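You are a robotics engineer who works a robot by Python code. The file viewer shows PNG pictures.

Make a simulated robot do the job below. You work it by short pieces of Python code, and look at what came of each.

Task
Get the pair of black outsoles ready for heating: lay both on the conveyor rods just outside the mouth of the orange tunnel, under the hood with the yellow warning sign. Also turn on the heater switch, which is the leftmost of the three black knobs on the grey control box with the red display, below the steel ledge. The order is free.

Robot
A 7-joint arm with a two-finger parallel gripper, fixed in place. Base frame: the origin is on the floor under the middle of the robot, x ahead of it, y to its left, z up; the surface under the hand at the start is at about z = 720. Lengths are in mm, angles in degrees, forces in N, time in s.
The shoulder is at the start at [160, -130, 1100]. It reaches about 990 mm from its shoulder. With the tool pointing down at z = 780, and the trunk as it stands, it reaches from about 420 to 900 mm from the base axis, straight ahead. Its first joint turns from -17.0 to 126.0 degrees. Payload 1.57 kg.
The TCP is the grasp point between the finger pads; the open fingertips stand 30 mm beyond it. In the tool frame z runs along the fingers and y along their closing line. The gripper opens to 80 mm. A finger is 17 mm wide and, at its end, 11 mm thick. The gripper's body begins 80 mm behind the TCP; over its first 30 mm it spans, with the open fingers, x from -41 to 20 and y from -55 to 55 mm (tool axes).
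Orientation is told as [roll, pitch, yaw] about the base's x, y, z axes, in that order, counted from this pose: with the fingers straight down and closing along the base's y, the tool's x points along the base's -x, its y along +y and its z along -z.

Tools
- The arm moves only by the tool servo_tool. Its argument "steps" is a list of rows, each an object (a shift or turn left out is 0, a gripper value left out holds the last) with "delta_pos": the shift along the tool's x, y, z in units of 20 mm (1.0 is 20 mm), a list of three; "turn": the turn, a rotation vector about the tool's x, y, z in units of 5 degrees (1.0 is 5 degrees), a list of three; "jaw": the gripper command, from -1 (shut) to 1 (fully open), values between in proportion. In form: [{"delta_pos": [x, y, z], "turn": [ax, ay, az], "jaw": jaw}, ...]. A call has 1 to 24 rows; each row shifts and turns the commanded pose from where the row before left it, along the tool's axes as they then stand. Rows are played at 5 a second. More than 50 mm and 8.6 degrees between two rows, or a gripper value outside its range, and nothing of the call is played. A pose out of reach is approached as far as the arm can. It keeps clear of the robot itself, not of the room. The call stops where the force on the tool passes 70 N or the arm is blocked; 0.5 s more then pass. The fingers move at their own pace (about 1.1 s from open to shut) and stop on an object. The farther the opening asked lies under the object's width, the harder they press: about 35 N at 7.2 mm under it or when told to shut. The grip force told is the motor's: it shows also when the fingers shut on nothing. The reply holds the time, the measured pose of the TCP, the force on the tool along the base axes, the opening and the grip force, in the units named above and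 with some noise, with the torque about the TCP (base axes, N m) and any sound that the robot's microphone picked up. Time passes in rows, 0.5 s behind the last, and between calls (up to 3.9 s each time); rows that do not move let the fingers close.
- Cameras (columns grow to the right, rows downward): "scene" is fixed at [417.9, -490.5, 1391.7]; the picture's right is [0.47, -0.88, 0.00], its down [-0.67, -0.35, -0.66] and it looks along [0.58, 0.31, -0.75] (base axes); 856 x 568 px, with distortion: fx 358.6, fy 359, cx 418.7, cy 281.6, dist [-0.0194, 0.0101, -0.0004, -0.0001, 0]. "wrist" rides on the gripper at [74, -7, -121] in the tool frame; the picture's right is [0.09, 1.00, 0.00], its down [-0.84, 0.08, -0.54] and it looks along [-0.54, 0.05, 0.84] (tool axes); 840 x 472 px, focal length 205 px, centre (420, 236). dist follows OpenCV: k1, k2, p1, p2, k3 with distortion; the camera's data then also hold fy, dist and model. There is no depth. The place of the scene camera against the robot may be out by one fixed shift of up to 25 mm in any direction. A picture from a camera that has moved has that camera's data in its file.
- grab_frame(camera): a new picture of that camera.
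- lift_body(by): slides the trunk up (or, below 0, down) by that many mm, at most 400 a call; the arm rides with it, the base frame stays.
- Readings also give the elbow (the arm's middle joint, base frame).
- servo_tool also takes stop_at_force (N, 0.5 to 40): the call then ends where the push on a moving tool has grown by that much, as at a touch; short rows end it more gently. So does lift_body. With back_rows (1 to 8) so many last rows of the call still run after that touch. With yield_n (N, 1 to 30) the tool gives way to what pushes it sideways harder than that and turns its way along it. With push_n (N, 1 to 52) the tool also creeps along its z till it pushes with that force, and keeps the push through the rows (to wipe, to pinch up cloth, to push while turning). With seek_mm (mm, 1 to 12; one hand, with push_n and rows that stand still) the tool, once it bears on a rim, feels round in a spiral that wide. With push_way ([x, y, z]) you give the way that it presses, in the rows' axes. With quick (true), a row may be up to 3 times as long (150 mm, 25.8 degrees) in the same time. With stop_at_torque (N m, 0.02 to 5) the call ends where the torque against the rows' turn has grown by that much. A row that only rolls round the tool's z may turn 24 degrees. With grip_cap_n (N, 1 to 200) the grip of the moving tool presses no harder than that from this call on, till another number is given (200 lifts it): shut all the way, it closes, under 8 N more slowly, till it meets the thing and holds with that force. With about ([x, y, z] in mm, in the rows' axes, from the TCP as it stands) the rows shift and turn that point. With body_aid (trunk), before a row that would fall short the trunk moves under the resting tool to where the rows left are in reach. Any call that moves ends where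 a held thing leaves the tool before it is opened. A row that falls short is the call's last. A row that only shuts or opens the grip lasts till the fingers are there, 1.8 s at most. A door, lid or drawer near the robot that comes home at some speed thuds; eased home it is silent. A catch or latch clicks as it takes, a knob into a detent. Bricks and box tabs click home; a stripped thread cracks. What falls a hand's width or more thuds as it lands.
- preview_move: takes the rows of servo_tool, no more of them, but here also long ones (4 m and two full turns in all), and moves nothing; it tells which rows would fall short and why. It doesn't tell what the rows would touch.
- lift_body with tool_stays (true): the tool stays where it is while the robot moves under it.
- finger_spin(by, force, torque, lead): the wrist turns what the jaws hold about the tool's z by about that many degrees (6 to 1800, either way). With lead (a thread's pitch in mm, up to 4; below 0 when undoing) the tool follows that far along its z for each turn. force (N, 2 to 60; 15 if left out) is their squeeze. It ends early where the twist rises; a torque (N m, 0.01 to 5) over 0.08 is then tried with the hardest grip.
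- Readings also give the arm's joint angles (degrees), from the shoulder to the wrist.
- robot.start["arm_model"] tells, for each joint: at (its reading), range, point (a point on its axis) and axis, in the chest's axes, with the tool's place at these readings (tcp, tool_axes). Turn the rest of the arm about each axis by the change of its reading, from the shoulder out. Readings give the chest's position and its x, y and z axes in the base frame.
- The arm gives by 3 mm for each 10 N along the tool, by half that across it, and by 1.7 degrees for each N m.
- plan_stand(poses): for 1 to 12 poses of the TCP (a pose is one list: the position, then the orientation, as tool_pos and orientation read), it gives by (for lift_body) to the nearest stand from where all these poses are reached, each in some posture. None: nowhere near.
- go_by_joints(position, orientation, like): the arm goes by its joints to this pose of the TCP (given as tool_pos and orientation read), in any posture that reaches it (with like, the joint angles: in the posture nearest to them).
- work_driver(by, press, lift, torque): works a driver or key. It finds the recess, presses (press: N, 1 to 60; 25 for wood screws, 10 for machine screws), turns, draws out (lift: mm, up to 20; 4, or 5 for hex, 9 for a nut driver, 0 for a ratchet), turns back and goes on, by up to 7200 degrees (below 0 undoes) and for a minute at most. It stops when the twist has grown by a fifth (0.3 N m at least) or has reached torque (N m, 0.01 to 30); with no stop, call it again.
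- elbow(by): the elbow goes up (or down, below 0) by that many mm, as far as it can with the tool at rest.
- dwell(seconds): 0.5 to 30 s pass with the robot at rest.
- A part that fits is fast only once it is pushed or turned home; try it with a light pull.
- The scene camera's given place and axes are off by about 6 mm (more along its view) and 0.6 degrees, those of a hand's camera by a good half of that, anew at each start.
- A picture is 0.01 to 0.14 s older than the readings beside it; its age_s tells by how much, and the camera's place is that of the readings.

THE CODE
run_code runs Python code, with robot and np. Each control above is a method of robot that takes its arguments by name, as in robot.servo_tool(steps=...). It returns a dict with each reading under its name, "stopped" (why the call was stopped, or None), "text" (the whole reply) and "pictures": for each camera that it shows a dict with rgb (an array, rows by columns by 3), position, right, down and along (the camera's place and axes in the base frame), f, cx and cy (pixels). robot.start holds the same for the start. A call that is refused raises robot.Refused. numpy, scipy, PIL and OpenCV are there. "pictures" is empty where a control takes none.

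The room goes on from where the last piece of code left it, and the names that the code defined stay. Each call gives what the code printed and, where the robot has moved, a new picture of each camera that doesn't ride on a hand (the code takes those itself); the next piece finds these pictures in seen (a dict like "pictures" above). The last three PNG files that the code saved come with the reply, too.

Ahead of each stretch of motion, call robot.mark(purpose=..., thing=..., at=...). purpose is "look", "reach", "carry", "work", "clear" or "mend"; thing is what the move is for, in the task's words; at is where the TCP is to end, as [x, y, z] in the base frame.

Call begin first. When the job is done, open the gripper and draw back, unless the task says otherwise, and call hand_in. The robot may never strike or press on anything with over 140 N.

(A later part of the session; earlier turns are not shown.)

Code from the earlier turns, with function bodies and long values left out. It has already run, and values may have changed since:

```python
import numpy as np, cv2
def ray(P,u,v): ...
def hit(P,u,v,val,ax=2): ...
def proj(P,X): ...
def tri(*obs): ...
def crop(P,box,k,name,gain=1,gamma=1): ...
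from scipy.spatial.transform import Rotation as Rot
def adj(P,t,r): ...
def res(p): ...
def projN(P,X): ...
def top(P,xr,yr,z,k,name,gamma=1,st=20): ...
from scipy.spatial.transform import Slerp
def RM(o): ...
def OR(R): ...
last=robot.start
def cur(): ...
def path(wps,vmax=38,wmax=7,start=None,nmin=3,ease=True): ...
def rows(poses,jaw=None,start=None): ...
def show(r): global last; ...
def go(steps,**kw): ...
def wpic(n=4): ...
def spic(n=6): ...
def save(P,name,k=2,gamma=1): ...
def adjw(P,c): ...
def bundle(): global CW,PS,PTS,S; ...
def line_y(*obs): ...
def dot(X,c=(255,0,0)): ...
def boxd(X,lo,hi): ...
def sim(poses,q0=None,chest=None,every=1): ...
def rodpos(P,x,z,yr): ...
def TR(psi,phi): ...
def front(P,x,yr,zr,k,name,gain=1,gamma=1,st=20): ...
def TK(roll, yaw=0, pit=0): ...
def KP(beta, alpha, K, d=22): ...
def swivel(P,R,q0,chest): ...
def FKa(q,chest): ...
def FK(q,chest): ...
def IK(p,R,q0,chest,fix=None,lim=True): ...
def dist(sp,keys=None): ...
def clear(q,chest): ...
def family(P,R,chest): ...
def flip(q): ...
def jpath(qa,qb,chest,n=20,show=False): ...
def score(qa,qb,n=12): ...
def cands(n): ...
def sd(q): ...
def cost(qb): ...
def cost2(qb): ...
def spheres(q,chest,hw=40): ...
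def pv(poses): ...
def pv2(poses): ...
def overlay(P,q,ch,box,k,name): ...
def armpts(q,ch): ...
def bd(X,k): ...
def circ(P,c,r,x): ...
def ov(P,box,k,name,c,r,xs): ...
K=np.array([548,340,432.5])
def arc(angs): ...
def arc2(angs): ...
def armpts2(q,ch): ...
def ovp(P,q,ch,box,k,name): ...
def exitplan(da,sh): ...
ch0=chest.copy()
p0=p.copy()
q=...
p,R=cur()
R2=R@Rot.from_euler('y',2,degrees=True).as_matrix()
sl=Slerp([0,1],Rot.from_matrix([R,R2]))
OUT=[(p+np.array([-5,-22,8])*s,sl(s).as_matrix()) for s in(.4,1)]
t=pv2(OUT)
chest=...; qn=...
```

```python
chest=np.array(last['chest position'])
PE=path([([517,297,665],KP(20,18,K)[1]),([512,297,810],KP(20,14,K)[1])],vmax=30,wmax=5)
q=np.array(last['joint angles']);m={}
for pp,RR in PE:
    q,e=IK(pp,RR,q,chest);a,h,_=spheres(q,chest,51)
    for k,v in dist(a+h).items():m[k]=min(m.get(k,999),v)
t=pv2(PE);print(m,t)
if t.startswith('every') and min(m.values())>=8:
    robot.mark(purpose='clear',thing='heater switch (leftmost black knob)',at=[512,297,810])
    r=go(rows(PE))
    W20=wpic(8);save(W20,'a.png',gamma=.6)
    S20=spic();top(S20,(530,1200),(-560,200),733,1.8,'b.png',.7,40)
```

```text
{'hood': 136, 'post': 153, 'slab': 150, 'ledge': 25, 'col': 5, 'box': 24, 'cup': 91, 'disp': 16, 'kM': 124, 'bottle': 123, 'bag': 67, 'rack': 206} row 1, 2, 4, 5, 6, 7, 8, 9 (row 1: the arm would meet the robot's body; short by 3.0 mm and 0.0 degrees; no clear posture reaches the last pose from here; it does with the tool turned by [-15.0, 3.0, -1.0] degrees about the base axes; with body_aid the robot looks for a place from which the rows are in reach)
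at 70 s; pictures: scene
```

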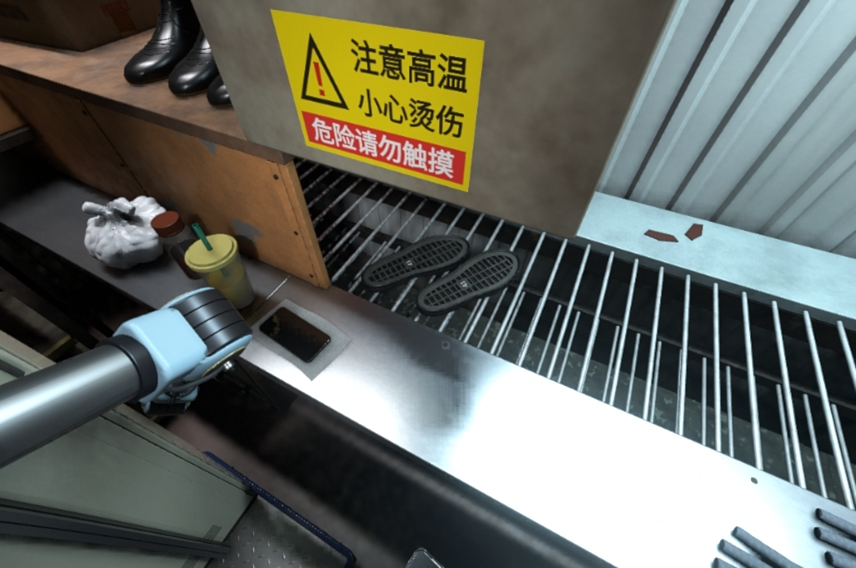

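```python
PE=path([([527,297,665],KP(20,18,K)[1]),([525,297,810],KP(20,14,K)[1])],vmax=30,wmax=5)
q=np.array(last['joint angles']);m={}
for pp,RR in PE:
    q,e=IK(pp,RR,q,chest);a,h,_=spheres(q,chest,51)
    for k,v in dist(a+h).items():m[k]=min(m.get(k,999),v)
t=pv2(PE);print(m,t)
if t.startswith('every') and min(m.values())>=8:
    robot.mark(purpose='clear',thing='heater switch (leftmost black knob)',at=[525,297,810])
    r=go(rows(PE))
    W20=wpic(8);save(W20,'a.png',gamma=.6)
    S20=spic();top(S20,(530,1200),(-560,200),733,1.8,'b.png',.7,40)
```

```text
{'hood': 134, 'post': 152, 'slab': 148, 'ledge': 17, 'col': 10, 'box': 21, 'cup': 86, 'disp': 14, 'kM': 124, 'bottle': 110, 'bag': 57, 'rack': 206} every row is in reach
clock: 72.0
tool_pos: [524.8, 297.5, 811.4]
orientation: [70.4, -5.1, -13.2]
force: [0.0, -0.6, 0.6]
torque: [-0.02, -0.02, 0.0]
finger_gap: 79.6
grasp_force: 0.1
joint angles: [4.7, 89.2, 40.7, 115.2, -43.2, -44.9, 37.6]
elbow: [568.0, -135.6, 1144.9]
joints allow a turn about the tool's z of: [100.0, -230.0]
trunk travel left (down, up): [-740.0, 50.0]
chest position: [160.2, 0.4, 1168.8]
chest axes: [[1.0, 0.0, -0.0006], [0.0, 1.0, -0.0004], [0.0006, 0.0004, 1.0]]
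at 72 s; pictures: scene, a.png, b.png
```

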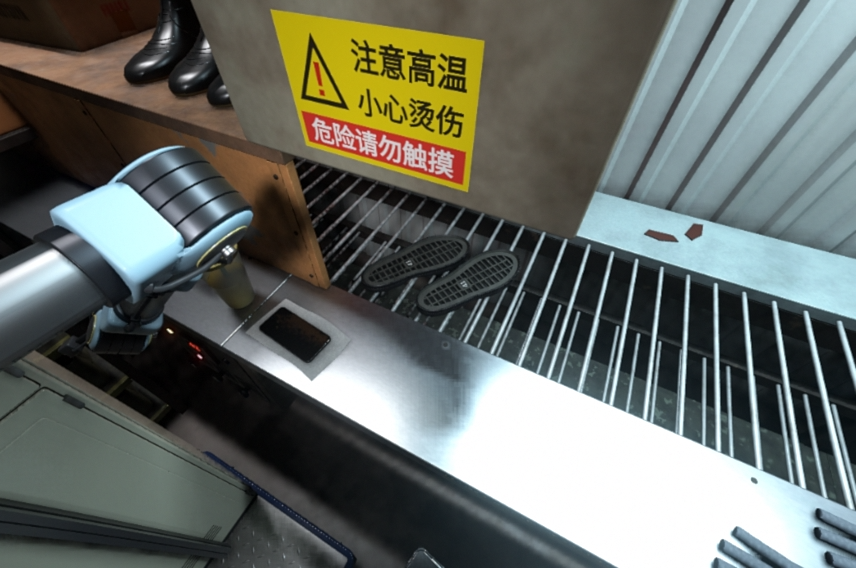

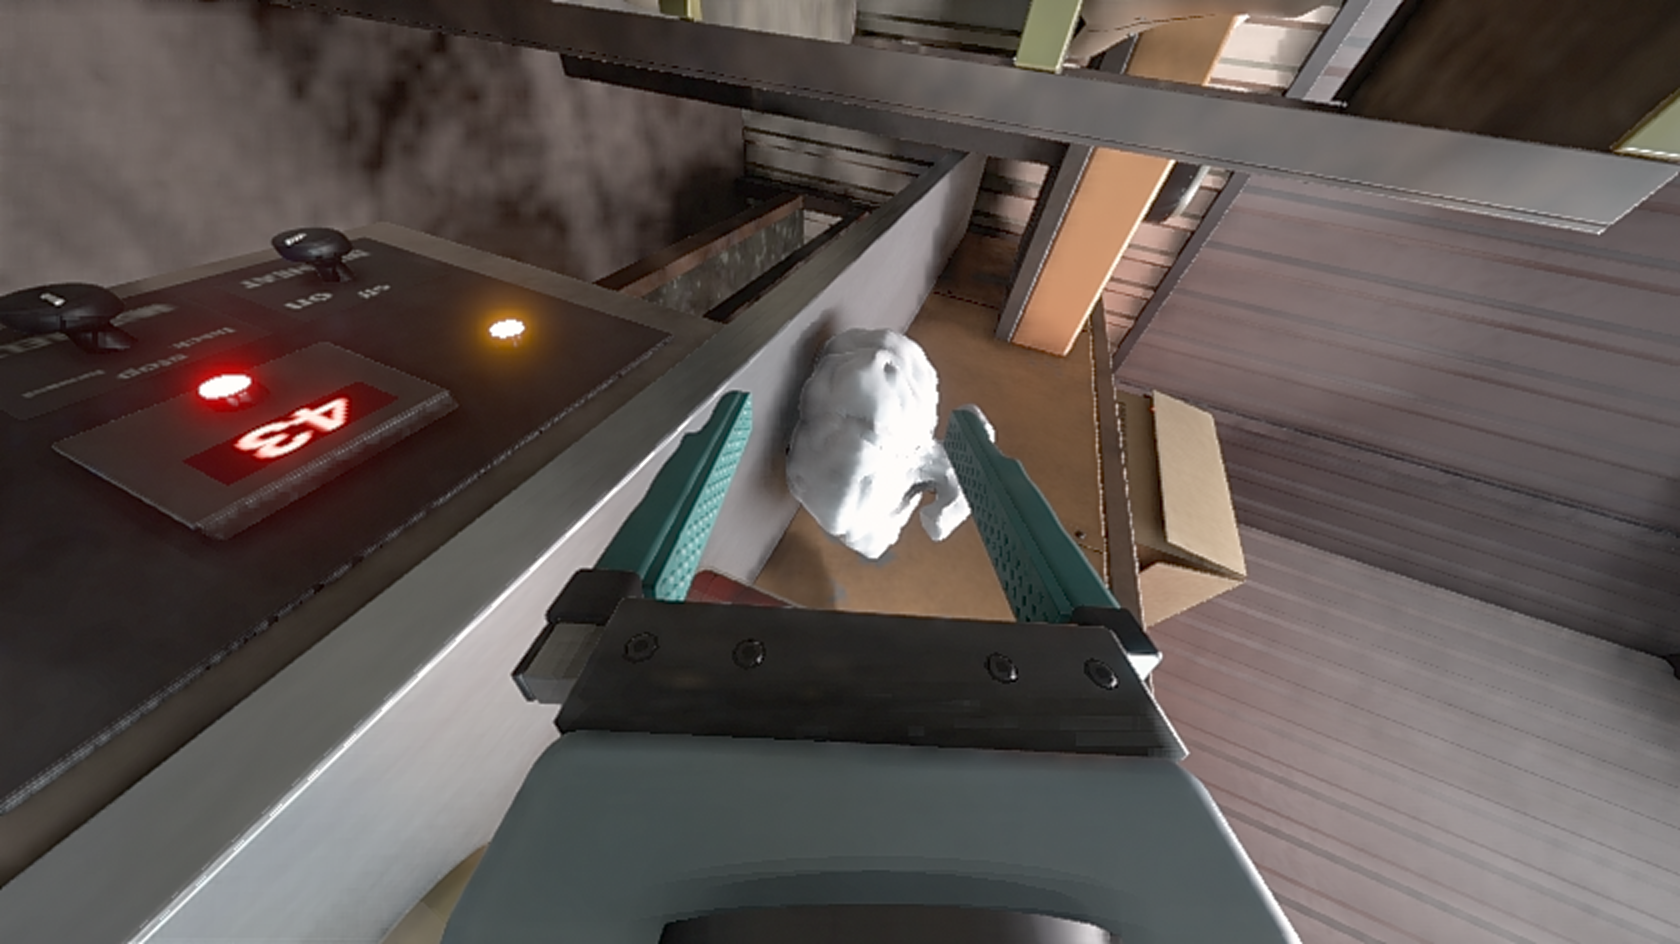

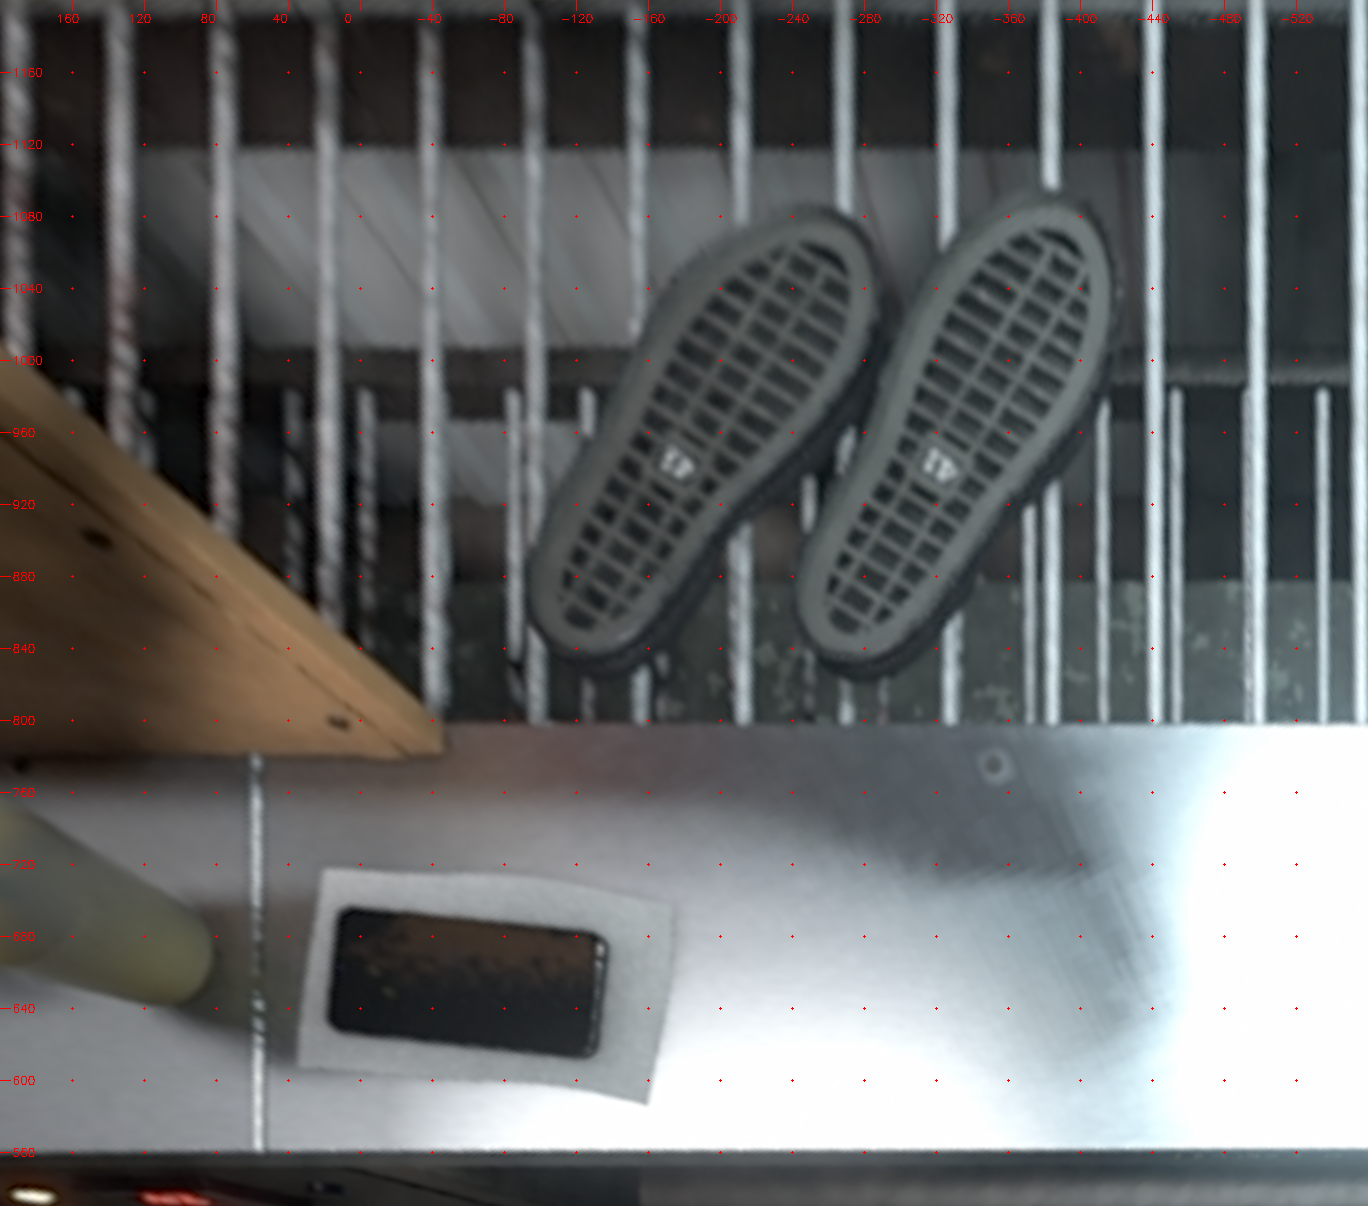

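Request:
hand_in()

```text
Handed in.
```

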